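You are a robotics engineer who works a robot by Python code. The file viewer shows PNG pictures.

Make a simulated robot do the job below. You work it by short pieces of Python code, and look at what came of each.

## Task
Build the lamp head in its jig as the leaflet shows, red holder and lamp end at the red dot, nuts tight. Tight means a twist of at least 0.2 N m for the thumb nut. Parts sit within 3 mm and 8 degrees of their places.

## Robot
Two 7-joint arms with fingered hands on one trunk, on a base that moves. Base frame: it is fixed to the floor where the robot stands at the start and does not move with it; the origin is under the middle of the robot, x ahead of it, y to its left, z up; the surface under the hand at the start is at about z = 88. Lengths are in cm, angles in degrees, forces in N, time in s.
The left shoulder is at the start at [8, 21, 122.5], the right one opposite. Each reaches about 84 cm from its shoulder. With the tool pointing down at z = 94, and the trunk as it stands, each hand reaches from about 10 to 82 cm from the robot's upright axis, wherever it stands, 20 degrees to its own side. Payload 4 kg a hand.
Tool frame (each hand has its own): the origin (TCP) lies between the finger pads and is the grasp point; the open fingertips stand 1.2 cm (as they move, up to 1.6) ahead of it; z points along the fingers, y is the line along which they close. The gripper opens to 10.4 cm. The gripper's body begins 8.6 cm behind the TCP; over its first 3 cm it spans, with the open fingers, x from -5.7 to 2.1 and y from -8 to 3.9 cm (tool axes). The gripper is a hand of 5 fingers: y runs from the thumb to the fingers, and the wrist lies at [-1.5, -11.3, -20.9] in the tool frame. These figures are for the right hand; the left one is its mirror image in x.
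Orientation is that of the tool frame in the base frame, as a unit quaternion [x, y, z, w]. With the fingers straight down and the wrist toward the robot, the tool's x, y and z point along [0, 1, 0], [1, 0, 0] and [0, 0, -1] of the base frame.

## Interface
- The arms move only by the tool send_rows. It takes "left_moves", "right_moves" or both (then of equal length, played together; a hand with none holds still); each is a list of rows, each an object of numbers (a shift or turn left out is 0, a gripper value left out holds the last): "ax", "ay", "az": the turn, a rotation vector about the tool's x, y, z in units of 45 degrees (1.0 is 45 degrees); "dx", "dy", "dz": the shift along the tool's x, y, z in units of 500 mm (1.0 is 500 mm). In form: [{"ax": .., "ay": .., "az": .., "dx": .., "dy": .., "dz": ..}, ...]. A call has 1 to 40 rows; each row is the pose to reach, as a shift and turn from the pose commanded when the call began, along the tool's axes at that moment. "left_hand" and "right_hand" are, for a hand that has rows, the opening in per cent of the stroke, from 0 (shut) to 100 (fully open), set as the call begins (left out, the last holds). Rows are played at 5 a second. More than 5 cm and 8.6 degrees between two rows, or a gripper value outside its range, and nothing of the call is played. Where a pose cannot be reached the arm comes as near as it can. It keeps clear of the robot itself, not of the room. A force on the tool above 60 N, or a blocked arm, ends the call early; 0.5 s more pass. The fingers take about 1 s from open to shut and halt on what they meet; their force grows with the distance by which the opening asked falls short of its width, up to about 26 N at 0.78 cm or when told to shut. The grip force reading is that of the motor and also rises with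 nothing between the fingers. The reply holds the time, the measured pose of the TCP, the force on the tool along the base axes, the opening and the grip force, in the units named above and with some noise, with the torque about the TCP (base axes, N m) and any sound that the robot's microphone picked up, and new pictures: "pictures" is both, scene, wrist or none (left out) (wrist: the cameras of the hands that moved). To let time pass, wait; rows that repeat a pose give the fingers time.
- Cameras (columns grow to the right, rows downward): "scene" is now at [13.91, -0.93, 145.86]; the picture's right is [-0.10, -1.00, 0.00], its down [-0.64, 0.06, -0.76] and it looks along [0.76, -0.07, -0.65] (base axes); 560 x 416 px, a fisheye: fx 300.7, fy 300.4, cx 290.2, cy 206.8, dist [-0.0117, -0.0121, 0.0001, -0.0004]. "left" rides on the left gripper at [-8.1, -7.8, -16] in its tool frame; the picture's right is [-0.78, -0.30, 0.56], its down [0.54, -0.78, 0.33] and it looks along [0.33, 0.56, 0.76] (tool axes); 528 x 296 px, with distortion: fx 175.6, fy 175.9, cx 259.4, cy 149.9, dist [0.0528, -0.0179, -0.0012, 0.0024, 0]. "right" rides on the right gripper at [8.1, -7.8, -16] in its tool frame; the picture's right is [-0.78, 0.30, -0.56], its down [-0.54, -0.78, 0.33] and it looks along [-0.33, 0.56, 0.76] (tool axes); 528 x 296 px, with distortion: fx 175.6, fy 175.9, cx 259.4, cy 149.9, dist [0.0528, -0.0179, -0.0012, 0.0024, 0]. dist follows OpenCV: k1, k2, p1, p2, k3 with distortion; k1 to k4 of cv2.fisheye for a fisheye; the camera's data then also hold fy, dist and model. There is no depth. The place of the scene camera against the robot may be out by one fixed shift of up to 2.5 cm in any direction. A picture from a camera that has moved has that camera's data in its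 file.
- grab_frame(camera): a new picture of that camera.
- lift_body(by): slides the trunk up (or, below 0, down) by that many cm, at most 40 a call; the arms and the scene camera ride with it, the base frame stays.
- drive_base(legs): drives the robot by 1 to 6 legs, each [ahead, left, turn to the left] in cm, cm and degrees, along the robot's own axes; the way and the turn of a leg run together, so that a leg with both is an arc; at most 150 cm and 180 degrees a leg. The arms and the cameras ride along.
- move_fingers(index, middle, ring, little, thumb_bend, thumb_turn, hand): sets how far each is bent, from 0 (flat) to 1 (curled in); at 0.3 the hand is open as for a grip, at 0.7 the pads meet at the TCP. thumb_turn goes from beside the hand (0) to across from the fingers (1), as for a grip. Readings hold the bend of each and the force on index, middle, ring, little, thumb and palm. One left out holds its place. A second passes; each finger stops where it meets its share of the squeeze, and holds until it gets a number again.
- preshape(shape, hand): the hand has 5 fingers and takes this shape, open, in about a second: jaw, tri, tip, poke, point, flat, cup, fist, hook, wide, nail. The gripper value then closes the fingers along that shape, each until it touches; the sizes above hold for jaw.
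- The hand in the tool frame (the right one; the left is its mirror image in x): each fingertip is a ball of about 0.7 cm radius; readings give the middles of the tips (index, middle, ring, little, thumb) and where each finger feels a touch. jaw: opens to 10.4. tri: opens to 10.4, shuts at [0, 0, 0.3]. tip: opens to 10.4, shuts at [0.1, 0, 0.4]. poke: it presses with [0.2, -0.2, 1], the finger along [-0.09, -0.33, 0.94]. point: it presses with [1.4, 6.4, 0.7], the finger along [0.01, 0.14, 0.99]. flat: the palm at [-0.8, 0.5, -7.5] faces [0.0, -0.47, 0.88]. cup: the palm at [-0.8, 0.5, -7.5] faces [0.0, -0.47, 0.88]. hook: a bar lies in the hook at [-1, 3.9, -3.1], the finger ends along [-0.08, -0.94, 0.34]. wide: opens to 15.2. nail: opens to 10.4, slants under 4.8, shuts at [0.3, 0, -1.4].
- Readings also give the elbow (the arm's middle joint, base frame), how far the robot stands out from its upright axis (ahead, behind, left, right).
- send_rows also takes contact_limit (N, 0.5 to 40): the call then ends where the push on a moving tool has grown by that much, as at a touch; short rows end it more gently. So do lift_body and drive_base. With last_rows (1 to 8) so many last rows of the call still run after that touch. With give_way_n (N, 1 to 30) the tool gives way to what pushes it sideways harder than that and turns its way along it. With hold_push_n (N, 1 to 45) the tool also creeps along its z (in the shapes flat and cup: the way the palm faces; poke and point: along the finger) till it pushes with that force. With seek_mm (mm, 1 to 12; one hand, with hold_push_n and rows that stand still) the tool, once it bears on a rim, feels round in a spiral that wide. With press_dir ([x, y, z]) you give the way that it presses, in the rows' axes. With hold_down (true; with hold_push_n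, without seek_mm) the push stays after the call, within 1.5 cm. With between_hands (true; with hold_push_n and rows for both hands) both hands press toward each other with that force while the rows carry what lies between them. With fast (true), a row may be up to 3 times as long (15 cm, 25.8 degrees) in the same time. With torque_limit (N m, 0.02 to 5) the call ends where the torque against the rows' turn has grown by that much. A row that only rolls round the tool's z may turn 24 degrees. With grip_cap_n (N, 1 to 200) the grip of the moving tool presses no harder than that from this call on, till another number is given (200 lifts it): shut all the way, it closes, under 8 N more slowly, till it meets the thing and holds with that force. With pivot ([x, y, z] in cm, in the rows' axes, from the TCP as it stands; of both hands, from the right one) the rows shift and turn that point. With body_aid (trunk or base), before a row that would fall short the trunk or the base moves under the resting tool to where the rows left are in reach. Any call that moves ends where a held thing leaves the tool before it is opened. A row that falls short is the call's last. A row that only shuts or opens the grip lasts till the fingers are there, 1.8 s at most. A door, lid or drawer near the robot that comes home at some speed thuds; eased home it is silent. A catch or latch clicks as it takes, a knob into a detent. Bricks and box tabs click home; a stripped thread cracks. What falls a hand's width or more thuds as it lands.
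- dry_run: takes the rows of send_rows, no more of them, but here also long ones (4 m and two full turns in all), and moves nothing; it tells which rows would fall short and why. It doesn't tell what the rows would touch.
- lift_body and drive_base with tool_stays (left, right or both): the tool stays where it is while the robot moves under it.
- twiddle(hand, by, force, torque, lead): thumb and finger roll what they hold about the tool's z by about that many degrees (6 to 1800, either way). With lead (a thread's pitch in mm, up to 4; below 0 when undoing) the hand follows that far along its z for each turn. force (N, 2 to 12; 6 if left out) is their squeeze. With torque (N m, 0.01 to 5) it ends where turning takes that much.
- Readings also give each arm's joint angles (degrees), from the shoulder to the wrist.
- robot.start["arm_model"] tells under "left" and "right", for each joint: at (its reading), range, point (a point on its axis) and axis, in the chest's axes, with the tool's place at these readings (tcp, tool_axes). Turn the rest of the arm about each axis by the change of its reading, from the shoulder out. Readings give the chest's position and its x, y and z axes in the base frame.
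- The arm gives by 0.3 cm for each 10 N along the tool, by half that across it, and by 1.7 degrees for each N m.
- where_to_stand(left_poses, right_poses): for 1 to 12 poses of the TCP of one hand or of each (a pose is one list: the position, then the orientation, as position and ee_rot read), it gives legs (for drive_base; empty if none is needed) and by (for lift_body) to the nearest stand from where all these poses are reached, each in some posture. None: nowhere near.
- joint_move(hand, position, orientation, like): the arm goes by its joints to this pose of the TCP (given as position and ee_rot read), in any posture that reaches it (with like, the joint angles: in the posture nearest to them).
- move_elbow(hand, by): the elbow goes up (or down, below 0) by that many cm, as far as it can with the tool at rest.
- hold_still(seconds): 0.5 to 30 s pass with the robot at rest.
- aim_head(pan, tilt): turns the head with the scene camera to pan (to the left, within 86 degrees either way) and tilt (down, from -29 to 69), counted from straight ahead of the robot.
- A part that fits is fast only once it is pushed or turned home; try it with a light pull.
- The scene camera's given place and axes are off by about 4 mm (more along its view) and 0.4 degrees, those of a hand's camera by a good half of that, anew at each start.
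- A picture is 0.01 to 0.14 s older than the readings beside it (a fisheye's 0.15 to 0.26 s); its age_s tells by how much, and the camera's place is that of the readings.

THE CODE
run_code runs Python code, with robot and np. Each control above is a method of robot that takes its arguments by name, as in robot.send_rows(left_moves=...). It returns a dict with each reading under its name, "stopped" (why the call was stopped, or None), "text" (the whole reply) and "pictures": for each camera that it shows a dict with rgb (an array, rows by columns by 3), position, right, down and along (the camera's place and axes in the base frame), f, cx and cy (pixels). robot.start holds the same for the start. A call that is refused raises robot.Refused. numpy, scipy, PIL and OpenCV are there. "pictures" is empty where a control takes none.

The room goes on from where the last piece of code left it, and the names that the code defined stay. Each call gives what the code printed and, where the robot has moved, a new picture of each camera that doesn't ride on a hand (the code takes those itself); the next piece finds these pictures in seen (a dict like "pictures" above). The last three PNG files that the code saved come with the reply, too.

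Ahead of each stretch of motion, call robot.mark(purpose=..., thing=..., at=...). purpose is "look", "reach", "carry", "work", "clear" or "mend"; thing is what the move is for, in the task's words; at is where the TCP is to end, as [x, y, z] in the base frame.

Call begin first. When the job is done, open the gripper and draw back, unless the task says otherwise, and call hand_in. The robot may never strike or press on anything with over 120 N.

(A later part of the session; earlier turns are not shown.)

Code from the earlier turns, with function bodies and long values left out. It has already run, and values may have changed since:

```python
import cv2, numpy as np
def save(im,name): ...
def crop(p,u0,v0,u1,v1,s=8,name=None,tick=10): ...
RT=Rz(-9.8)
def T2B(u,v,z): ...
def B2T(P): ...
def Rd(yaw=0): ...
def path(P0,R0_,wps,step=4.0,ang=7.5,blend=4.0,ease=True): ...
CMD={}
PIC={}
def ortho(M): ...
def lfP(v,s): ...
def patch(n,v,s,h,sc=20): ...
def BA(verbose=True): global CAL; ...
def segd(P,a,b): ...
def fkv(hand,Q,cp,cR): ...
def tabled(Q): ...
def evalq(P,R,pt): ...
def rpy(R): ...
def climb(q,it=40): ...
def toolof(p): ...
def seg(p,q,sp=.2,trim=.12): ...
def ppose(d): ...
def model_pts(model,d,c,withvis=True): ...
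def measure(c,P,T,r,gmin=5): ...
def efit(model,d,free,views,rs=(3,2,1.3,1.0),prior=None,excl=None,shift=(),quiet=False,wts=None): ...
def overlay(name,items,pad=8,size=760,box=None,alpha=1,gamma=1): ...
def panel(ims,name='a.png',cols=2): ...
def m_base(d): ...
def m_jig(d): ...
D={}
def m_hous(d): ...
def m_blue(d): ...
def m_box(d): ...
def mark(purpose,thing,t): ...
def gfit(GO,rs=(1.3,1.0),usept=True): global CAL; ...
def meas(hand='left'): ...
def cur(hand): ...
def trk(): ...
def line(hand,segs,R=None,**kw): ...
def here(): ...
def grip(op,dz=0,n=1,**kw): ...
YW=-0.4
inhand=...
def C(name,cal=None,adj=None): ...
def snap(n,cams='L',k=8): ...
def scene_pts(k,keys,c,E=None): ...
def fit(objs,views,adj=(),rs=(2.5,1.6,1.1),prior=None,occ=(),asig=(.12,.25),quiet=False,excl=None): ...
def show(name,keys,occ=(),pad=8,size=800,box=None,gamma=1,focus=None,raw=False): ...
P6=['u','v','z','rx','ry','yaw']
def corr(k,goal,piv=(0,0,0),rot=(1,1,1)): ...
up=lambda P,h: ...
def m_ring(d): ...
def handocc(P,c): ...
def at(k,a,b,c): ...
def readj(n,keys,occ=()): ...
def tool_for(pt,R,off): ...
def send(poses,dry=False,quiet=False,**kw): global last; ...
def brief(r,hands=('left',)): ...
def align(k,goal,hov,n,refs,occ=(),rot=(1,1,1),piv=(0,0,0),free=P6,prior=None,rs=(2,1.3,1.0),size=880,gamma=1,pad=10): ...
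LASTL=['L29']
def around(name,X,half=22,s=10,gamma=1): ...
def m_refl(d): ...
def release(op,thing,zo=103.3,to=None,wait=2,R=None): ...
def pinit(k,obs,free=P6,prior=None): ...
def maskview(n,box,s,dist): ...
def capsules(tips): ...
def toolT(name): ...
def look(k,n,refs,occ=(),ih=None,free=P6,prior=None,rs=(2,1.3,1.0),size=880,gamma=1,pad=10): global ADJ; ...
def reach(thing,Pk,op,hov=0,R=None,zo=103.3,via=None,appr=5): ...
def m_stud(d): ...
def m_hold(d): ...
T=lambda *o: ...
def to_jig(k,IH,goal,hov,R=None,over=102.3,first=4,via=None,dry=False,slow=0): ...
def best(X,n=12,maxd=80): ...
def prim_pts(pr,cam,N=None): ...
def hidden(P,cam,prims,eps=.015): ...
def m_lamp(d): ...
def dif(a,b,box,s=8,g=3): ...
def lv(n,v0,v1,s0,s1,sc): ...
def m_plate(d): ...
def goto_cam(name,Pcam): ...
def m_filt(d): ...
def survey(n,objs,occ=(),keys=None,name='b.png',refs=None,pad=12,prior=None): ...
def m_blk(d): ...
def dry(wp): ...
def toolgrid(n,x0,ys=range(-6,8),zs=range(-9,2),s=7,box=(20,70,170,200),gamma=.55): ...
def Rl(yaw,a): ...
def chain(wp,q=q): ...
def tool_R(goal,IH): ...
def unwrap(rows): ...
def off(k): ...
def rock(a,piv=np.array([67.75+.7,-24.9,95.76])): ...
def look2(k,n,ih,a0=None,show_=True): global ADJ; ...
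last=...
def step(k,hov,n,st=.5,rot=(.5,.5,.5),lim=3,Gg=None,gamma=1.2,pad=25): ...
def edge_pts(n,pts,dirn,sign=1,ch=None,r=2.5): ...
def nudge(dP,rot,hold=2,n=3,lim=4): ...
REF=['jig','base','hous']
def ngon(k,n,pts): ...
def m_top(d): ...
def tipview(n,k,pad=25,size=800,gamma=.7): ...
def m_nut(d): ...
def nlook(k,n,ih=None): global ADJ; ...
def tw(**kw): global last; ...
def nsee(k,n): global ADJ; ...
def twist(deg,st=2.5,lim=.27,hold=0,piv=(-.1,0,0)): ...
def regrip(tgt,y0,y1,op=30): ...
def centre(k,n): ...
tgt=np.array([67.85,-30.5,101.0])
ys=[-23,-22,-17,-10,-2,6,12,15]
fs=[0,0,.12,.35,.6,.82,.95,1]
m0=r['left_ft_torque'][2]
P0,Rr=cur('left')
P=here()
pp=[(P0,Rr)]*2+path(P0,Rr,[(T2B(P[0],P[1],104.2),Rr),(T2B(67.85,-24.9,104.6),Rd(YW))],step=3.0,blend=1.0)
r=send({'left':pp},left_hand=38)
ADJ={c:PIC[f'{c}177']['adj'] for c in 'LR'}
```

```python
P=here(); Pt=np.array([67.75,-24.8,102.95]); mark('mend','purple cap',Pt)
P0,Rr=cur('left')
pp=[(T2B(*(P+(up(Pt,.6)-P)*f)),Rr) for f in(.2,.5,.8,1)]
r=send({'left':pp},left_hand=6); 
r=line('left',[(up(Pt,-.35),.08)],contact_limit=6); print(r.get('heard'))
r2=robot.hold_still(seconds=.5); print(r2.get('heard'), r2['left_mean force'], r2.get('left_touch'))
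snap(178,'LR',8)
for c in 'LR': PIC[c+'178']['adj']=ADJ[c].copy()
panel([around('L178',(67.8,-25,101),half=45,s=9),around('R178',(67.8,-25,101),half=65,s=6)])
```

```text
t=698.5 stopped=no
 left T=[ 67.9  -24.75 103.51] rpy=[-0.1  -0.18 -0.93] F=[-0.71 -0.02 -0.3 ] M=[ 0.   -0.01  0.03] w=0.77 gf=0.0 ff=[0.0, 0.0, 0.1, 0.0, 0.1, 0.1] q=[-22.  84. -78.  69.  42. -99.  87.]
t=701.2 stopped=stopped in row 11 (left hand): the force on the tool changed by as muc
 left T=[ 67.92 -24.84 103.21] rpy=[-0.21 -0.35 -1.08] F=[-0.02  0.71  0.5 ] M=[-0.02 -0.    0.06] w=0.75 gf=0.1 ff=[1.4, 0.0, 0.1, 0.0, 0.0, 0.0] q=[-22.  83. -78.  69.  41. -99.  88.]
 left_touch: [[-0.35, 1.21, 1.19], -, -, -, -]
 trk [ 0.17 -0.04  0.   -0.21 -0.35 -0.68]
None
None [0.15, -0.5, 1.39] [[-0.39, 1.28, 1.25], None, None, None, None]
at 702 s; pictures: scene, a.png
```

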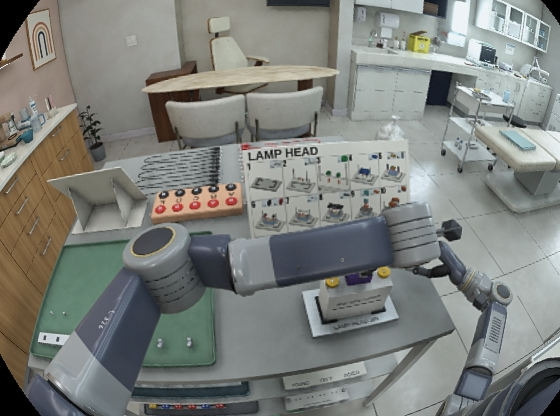

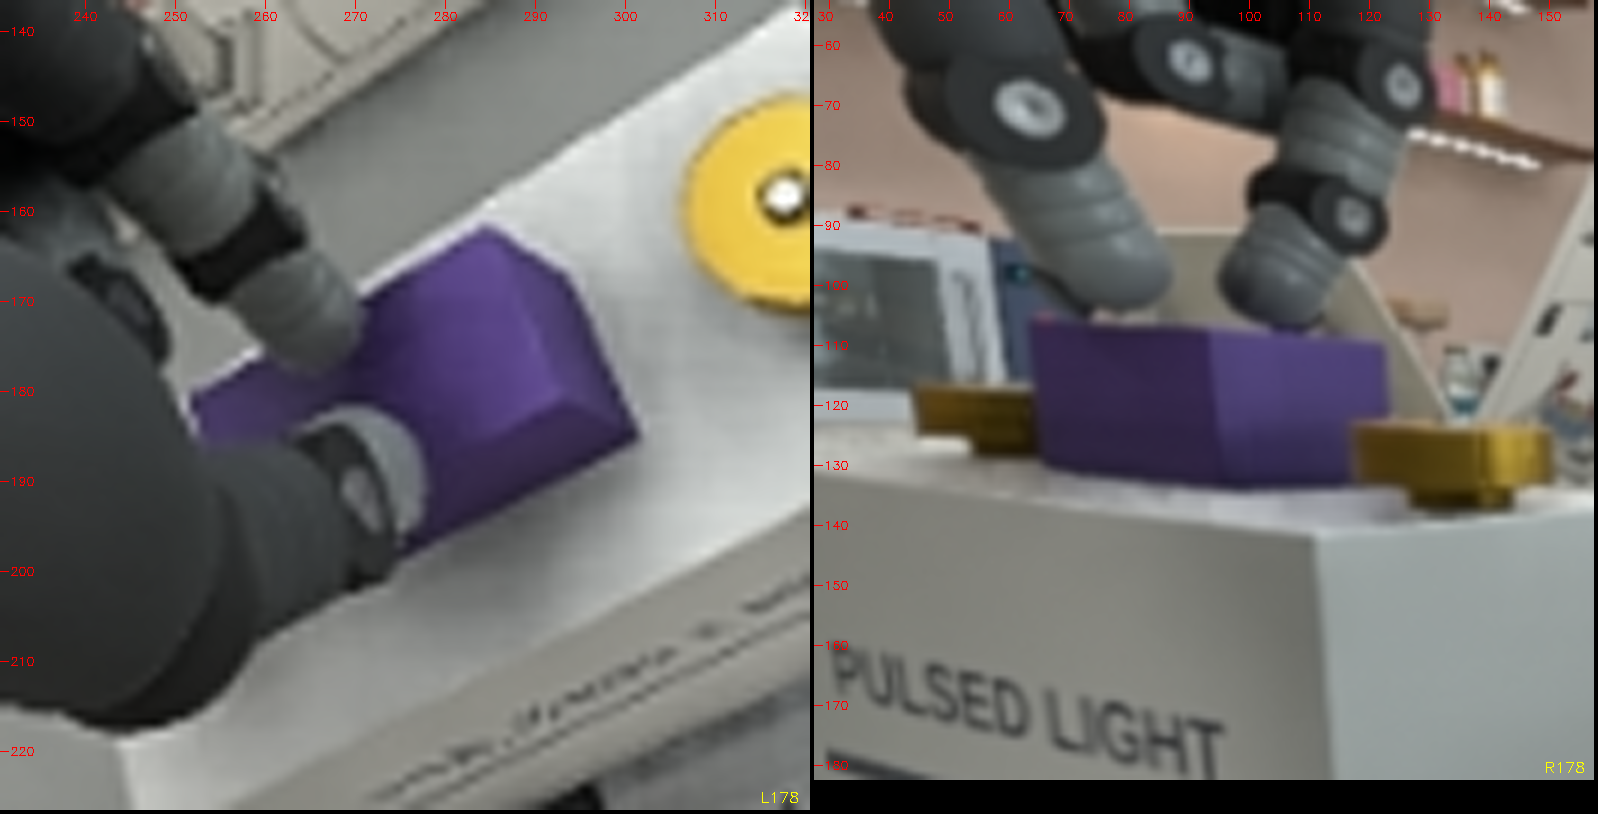

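```python
CMD['left']=meas('left'); P=here(); Rr=Rd(-2.5); Pg=np.array([67.80,-24.9,101.4]); mark('mend','purple cap',Pg)
P0,R0=cur('left')
pp=[(T2B(*up(P,.25)),R0),(T2B(*up(P,.3)),R0),(T2B(*up(P,.3)),Rr),(T2B(*up(Pg,1.6)),Rr),(T2B(*up(Pg,.8)),Rr),(T2B(*up(Pg,.25)),Rr),(T2B(*Pg),Rr)]
r=send({'left':pp},left_hand=38); trk(); print(r.get('heard'))
snap(179,'LR',8); LASTL[0]='L179'
for c in 'LR': PIC[c+'179']['adj']=ADJ[c].copy()
OCC=['n1','n2']; readj(179,REF,['cap']+OCC); ADJ={c:PIC[f'{c}179']['adj'] for c in 'LR'}
fit({'cap':['u','v','yaw']},['L179','R179'],occ=REF+OCC,rs=(2,1.3,1)); ih=inhand(D['cap'],'L179')[0]; print(ih)
panel([tipview('L179','cap'),around('R179',(67.8,-25,101),half=65,s=6)])
```

```text
t=703.4 stopped=no
 left T=[ 67.74 -24.86 101.12] rpy=[-0.   -0.07 -2.25] F=[ 0.7   0.63 -0.2 ] M=[-0.02 -0.01 -0.03] w=4.09 gf=0.1 ff=[0.0, 0.0, 0.0, 0.1, 0.0, 0.0] q=[-22.  81. -78.  69.  40. -97.  87.]
 heard: snap
 trk [-0.06  0.04 -0.28 -0.01 -0.07  0.25]
snap
cap u=67.96(0.01) v=-24.92(0.01) yaw=-0.26(0.32) {'L179': 73, 'R179': 87}
 res 0.16
[0.01 0.32 1.88]
at 703 s; pictures: scene, a.png
```

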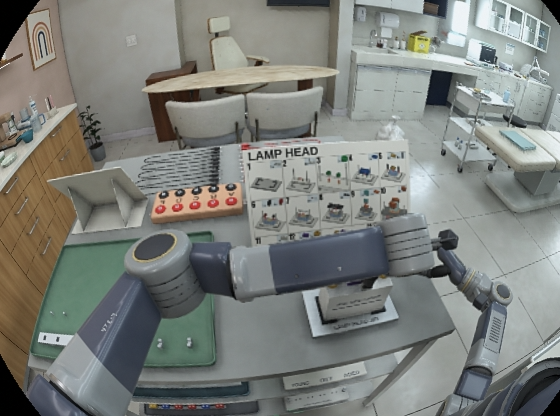

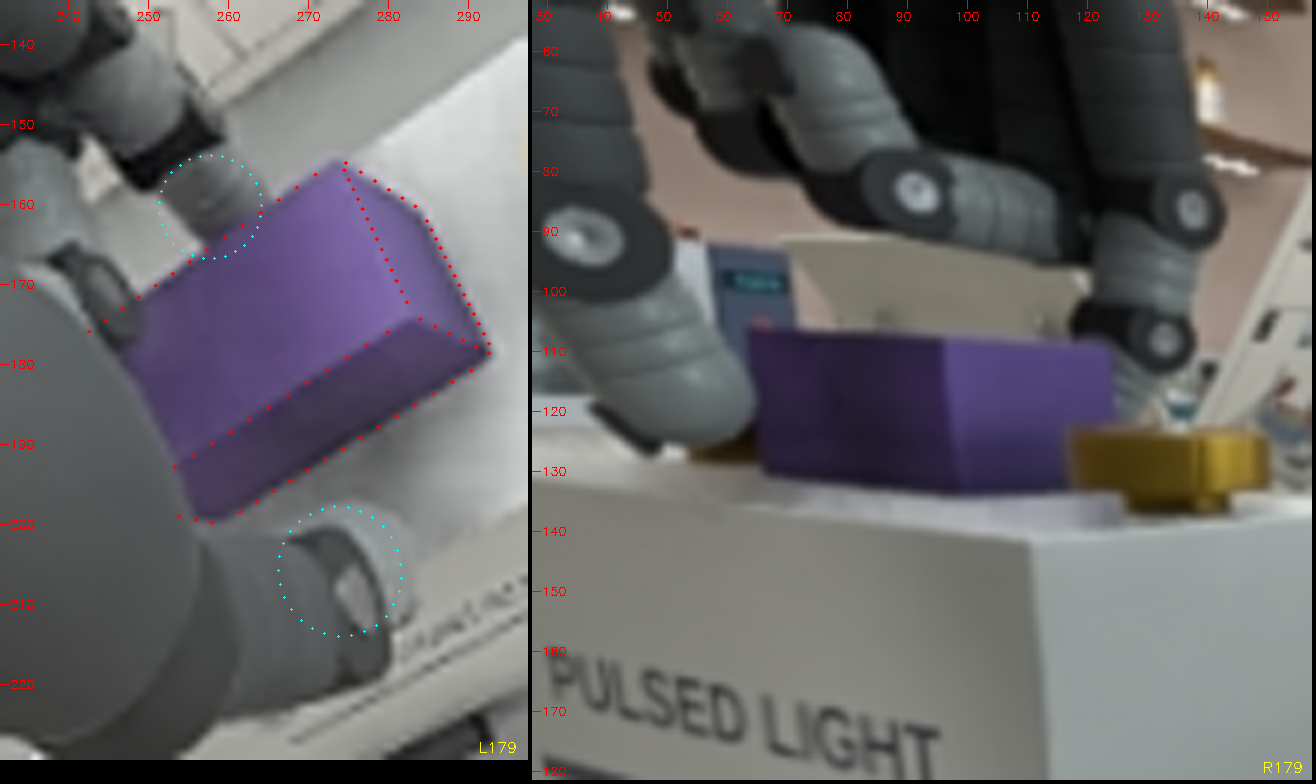

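```python
CMD['left']=meas('left'); P0,Rr=cur('left'); P=here()
mark('clear','lamp head',(67,-13,107))
pp=path(P0,Rr,[(T2B(P[0],P[1],105.5),Rr),(T2B(67,-13,107),Rr)],step=3.2,blend=1.5)
r=send({'left':pp}); trk(); print(r.get('heard'))
snap(180,'LRS',12)
for c in 'LR': PIC[c+'180']['adj']=ADJ[c].copy()
fit({'jig':[],'hous':P6,'cap':P6,'n2':['u','v','z'],'n1':['u','v','z']},['L180','R180'],adj=['L180','R180'],occ=['base'],rs=(3,2,1.3,1),prior={('hous','u'):.15,('hous','v'):.15,('hous','yaw'):1,'rx':1,'ry':1})
print('jig',[round(D['jig'][p],2) for p in('u','v','z','yaw')])
panel([show(f'{c}180',['cap','n1','n2','hous','jig'],pad=10,focus=['hous','cap'],size=900) for c in 'LR']+[around('L180',(67.8,-25,97),half=110,s=4),around('R180',(67.7,-25,96),half=100,s=4)])
Pr,Rq=meas('right'); print('right',B2T(Pr).round(1)); print((RT.T@Rq).round(2))
for y in(-6,6): print(B2T(Pr+Rq@np.array([0,y,.3])).round(1))
```

```text
t=705.6 stopped=no
 left T=[ 66.97 -12.98 107.2 ] rpy=[ 0.05 -0.06 -2.32] F=[ 0.9   0.05 -0.8 ] M=[-0.01 -0.02 -0.02] w=4.09 gf=0.1 ff=[0.1, 0.1, 0.0, 0.1, 0.0, 0.0] q=[  -0.   89.  -78.   96.   52. -105.   90.]
 trk [-0.03  0.02  0.2   0.06  0.01 -0.07]
None
hous u=67.84(0.02) v=-24.87(0.03) z=91.01(0.02) rx=0.04(0.14) ry=-0.35(0.20) yaw=0.11(0.14) {'L180': 70, 'R180': 94}
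cap u=68.03(0.03) v=-24.76(0.03) z=99.60(0.02) rx=0.40(0.24) ry=-0.34(0.38) yaw=-0.05(0.31) {'L180': 98, 'R180': 95}
n2 u=67.85(0.03) v=-30.38(0.03) z=99.52(0.02) {'L180': 77, 'R180': 95}
n1 u=67.95(0.02) v=-19.40(0.03) z=99.50(0.02) {'L180': 83, 'R180': 54}
 adj {'L180': array([-0.05, -0.08, -0.11, -0.16, -0.11, -0.02]), 'R180': array([-0.03,  0.02,  0.05, -0.15, -0.02, -0.06])}
 res 0.15
jig [67.84, -24.93, 89.49, -0.39]
right [ 72.9 -40.8  95.1]
[[-0.49  0.72  0.49]
 [ 0.68 -0.03  0.73]
 [ 0.54  0.69 -0.48]]
[ 68.7 -40.4  90.8]
[ 77.4 -40.8  99. ]
at 706 s; pictures: scene, a.png
```

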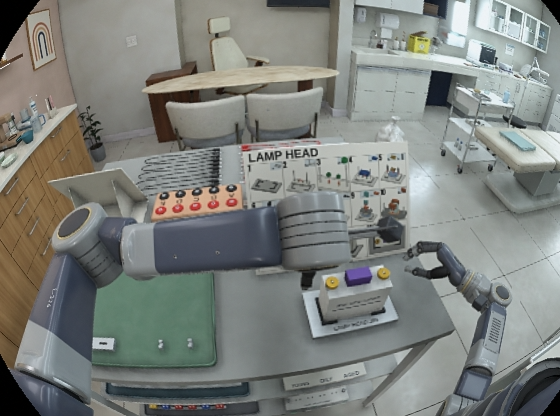

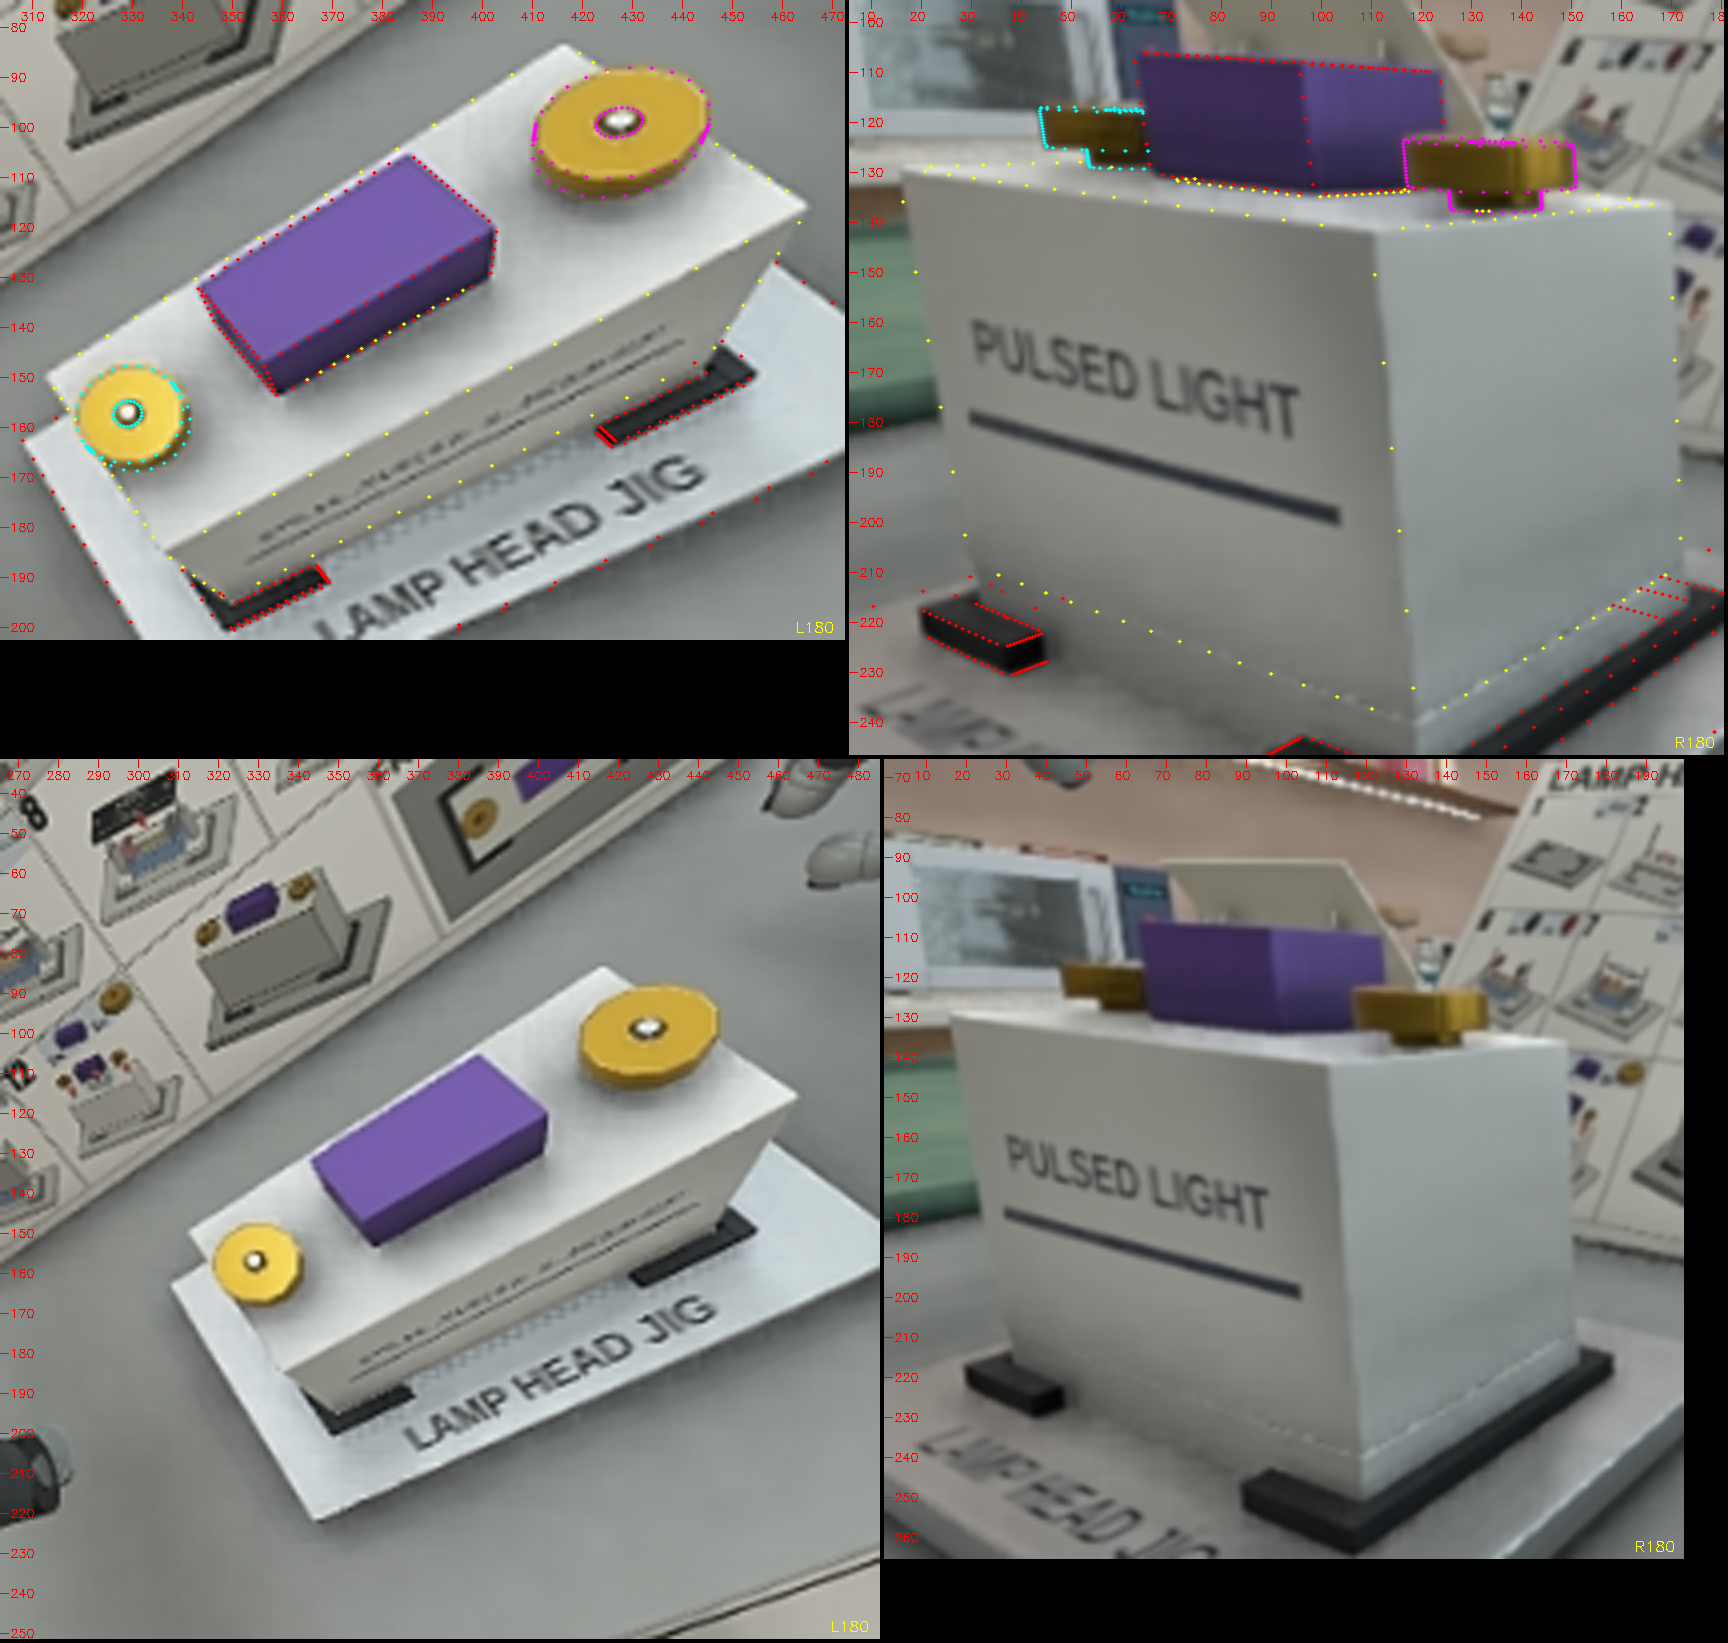

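```python
snap(181,'LR',24)
for c in 'LR': PIC[c+'181']['adj']=PIC[c+'180']['adj'].copy()
V=['L179','R179','L180','R180','L181','R181']
for k in('hous','cap','n1','n2'): D[k].update(rx=0,ry=0)
D['base'].update(u=67.85,v=-24.88,yaw=-.5)
fit({'jig':[],'base':['u','v','yaw'],'hous':['u','v','z','yaw','A','B','h'],'cap':['u','v','z','yaw','A','B','h'],'n2':['u','v','z'],'n1':['u','v','z']},V,adj=V,rs=(2,1.3,1),prior={'A':.05,'B':.05,'h':.08,('base','u'):.1,('base','v'):.1,('base','yaw'):.5})
c=np.array([D['cap']['u'],D['cap']['v']]); mid=np.array([(D['n1'][p]+D['n2'][p])/2 for p in 'uv'])
for nme,q in(('nuts',mid),('housing',[D['hous']['u'],D['hous']['v']]),('base',[D['base']['u'],D['base']['v']]),('jig',[D['jig']['u'],D['jig']['v']])): print(nme,(c-q).round(3),np.linalg.norm(c-q).round(3))
print('gap',D['cap']['z']-D['hous']['z']-D['hous']['h'])
panel([show('L181',['cap','n1','n2','hous'],pad=8,focus=['cap','n1','n2'],size=1500)],'a.png',cols=1)
panel([show('R181',['cap','n1','n2','hous'],pad=8,focus=['cap','n1','n2'],size=1500,raw=True,gamma=.8),show('R142',['cap','n1','n2','hous'],pad=8,focus=['cap','n1','n2'],size=1500,raw=True,gamma=.8)],'b.png',cols=1)
```

```text
base u=67.83(0.01) v=-24.96(0.01) yaw=-0.27(0.08) {'L179': 76, 'R179': 45, 'L180': 73, 'R180': 49, 'L181': 73, 'R181': 48}
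hous u=67.83(0.01) v=-24.88(0.01) z=91.05(0.02) yaw=-0.06(0.07) A=5.76(0.01) B=13.56(0.02) h=8.43(0.02) {'L179': 61, 'R179': 102, 'L180': 67, 'R180': 101, 'L181': 67, 'R181': 104}
cap u=68.05(0.01) v=-24.78(0.01) z=99.50(0.01) yaw=-0.34(0.18) A=2.45(0.01) B=4.87(0.01) h=2.47(0.01) {'L179': 71, 'R179': 82, 'L180': 98, 'R180': 88, 'L181': 98, 'R181': 88}
n2 u=67.85(0.01) v=-30.41(0.01) z=99.47(0.01) {'L179': 82, 'R179': 94, 'L180': 82, 'R180': 98, 'L181': 82, 'R181': 98}
n1 u=67.98(0.01) v=-19.37(0.02) z=99.47(0.01) {'R179': 6, 'L180': 84, 'R180': 53, 'L181': 84, 'R181': 53}
 adj {'L179': array([-0.16, -0.06, -0.32,  0.01, -0.11,  0.04]), 'R179': array([-0.04,  0.02,  0.13, -0.24, -0.07,  0.03]), 'L180': array([-0.12, -0.02, -0.19, -0.01, -0.07,  0.  ]), 'R180': array([-0.03,  0.06,  0.14, -0.2 , -0.12,  0.05]), 'L181': array([-0.13, -0.02, -0.19, -0.01, -0.07,  0.01]), 'R181': array([-0.03,  0.06,  0.14, -0.2 , -0.12,  0.04])}
 res 0.15
nuts [0.13 0.11] 0.167
housing [0.22 0.1 ] 0.238
base [0.21 0.18] 0.281
jig [0.21 0.15] 0.255
gap 0.02729996127022538
at 706 s; pictures: a.png, b.png
```

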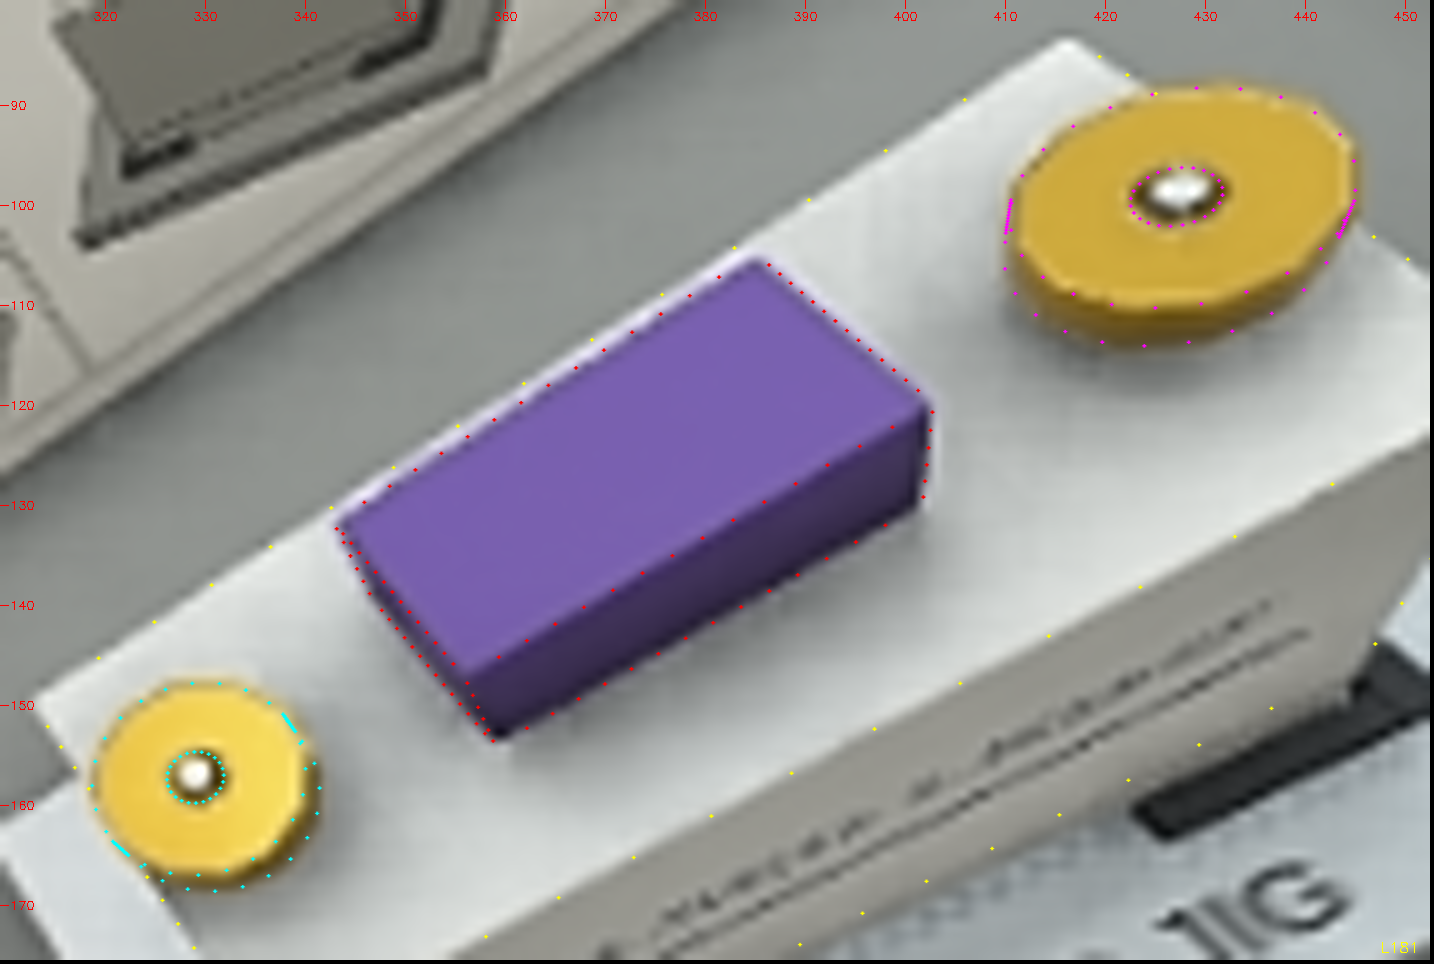

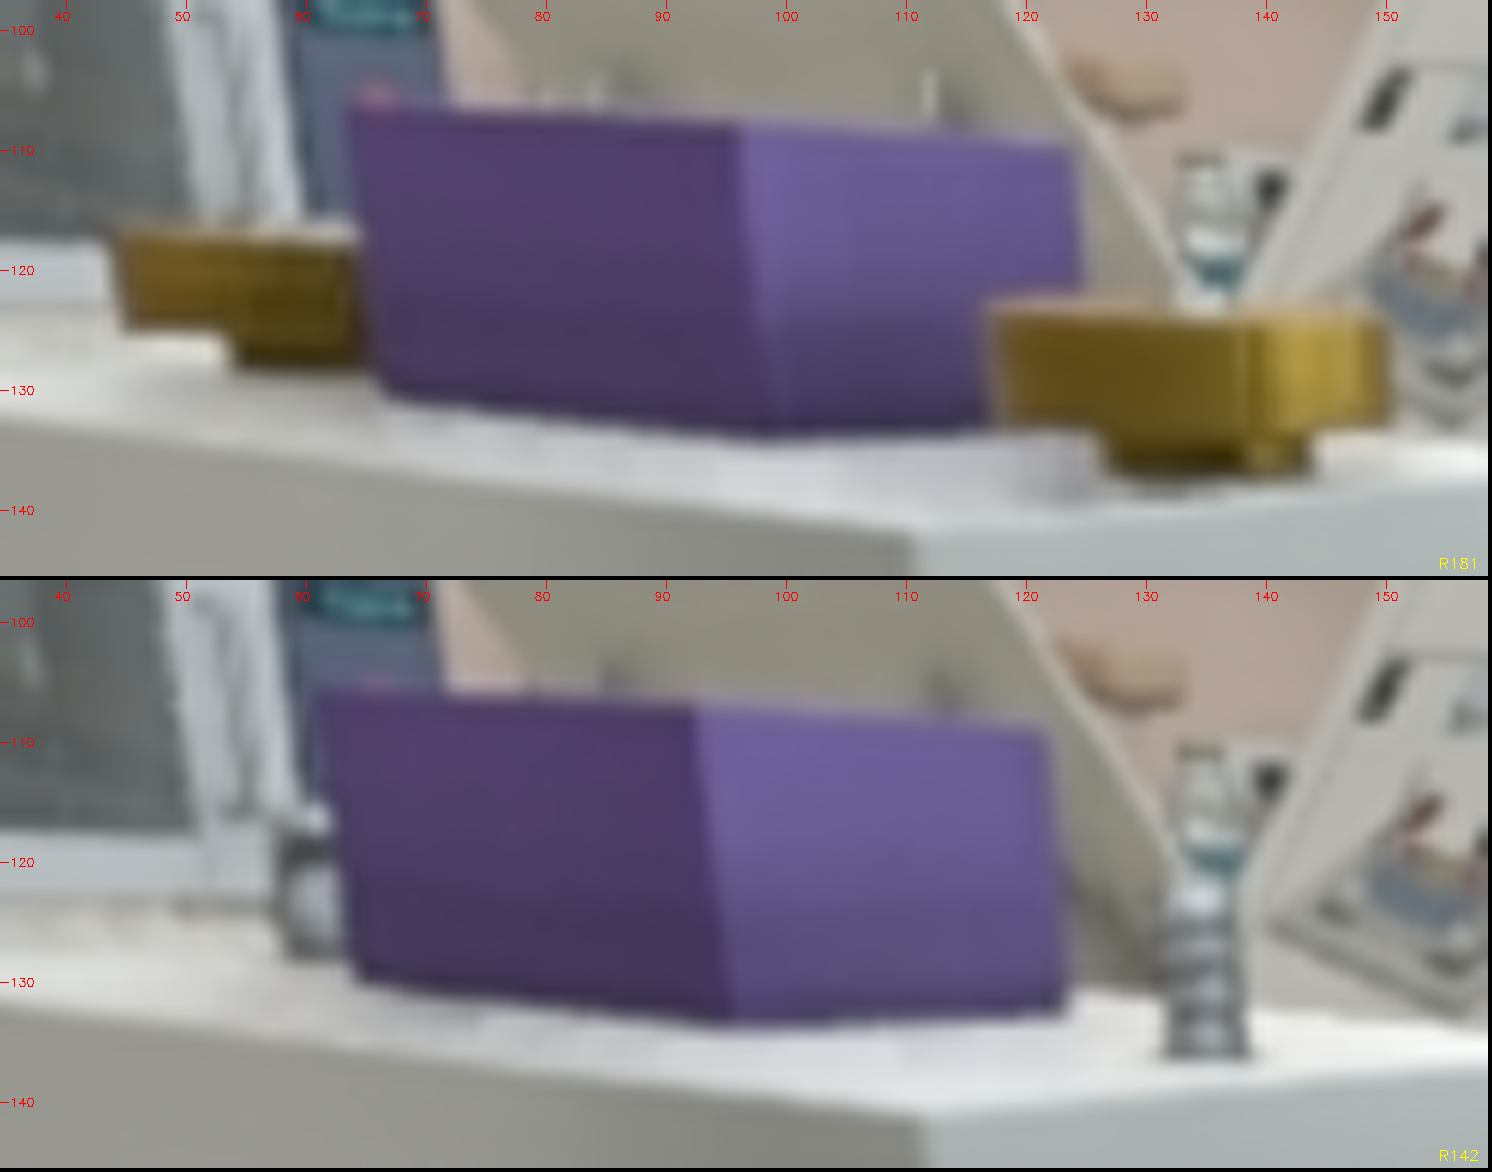

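```python
CMD['left']=meas('left'); CMD['right']=meas('right')
Pl,Rl_=cur('left'); Pr,Rq=cur('right')
tl=T2B(58,6,112); tr=Pr+Rq@np.array([0,0,-11.])+RT@np.array([-5,2.,3])
fs=[.06,.18,.33,.5,.66,.8,.91,.97,1]
pl=[(Pl+(tl-Pl)*f,Rl_) for f in fs]; pr=[(Pr+(tr-Pr)*f,Rq) for f in fs]
t=send({'left':pl,'right':pr},dry=True); print(t, B2T(tr))
if 'short' not in t:
    mark('clear','lamp head',B2T(tl))
    r=send({'left':pl,'right':pr},left_hand=100,right_hand=80); print(r.get('heard'))
    snap(182,'LS',8)
    save(crop(C('S182'),10,120,460,380,4,tick=0),'a.png')
    panel([around('L182',(67.8,-25,96),half=70,s=6),around('S182',(67.7,-25,95),half=60,s=7)],'b.png')
```

```text
every row is in reach
left fingertips at the last pose, as now bent (base frame): [[60.8, -4.7, 111.6], [58.1, -3.2, 116.6], [58.0, -1.6, 117.4], [58.1, -0.5, 118.1], [55.4, -3.6, 111.6]]
right fingertips at the last pose, as now bent (base frame): [[54.5, -56.1, 104.3], [55.1, -57.4, 103.3], [55.6, -58.8, 102.7], [55.5, -60.9, 102.6], [52.9, -56.3, 102.3]] [ 62.56 -46.83 103.35]
t=708.6 stopped=no
 left T=[ 58.14   5.95 111.97] rpy=[-0.04 -0.01 -2.27] F=[ 0.76 -0.28  1.1 ] M=[0.02 0.01 0.05] w=9.83 gf=0.0 ff=[0.0, 0.1, 0.0, 0.1, 0.1, 0.0] q=[  39.  104.  -63.  135.   82. -104.   96.]
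 right T=[ 62.62 -46.66 103.23] rpy=[ 48.32 -43.57  -2.39] F=[0.39 0.68 0.2 ] M=[-0.01 -0.    0.02] w=8.35 gf=0.0 ff=[0.0, 0.0, 0.0, 0.0, 0.1, 0.1] q=[ 76.  30. -18.  74. 102. -97. -44.]
 right joints allow a turn about the tool's z of: [220.0, -60.0]
None
at 709 s; pictures: scene, a.png, b.png
```

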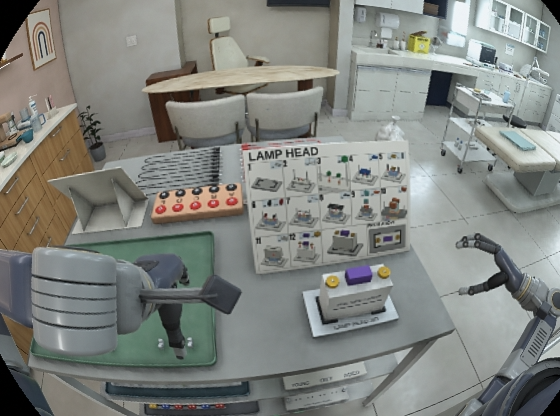

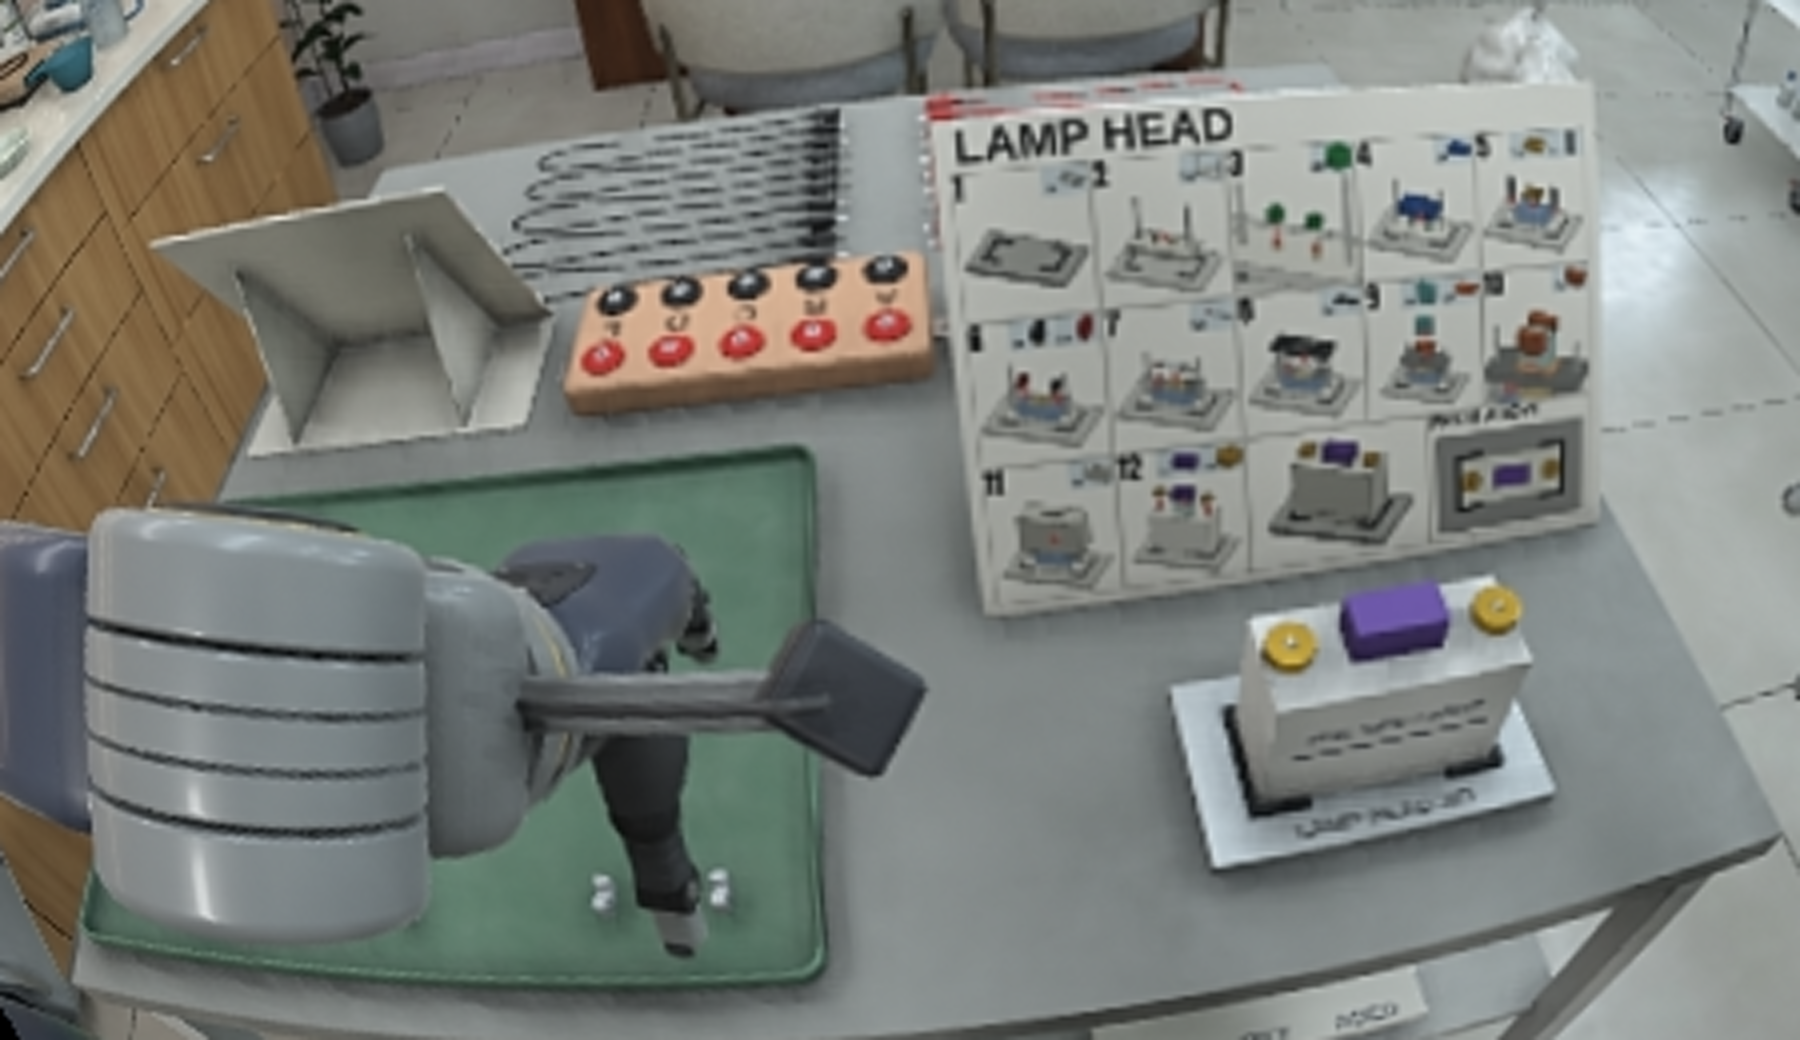

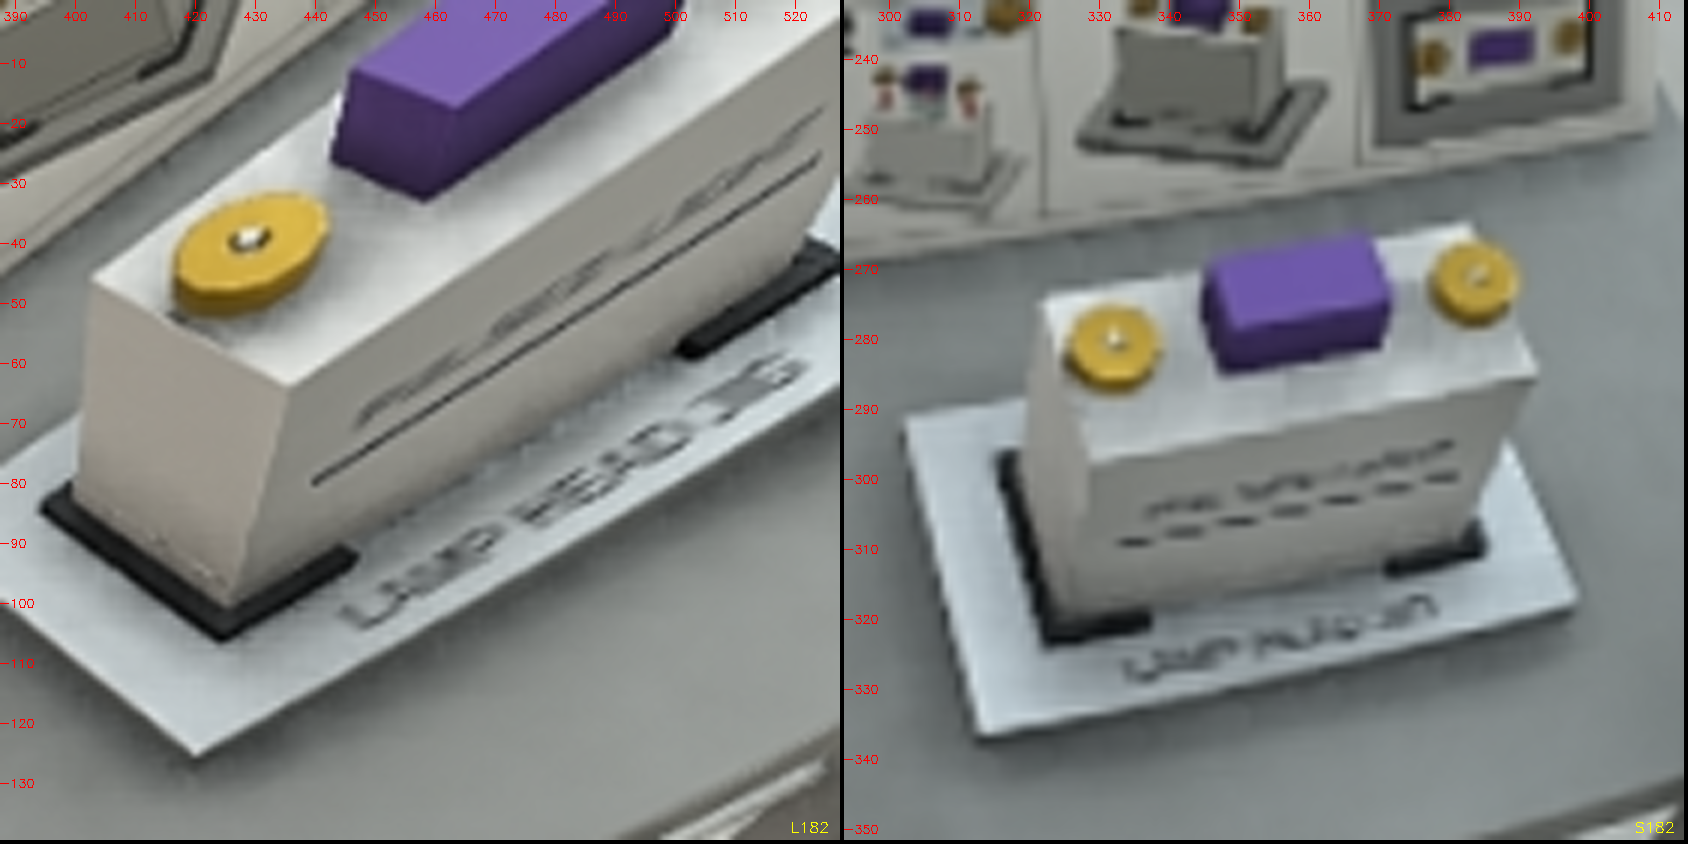

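Request:
hand_in()

```text
Handed in.
```

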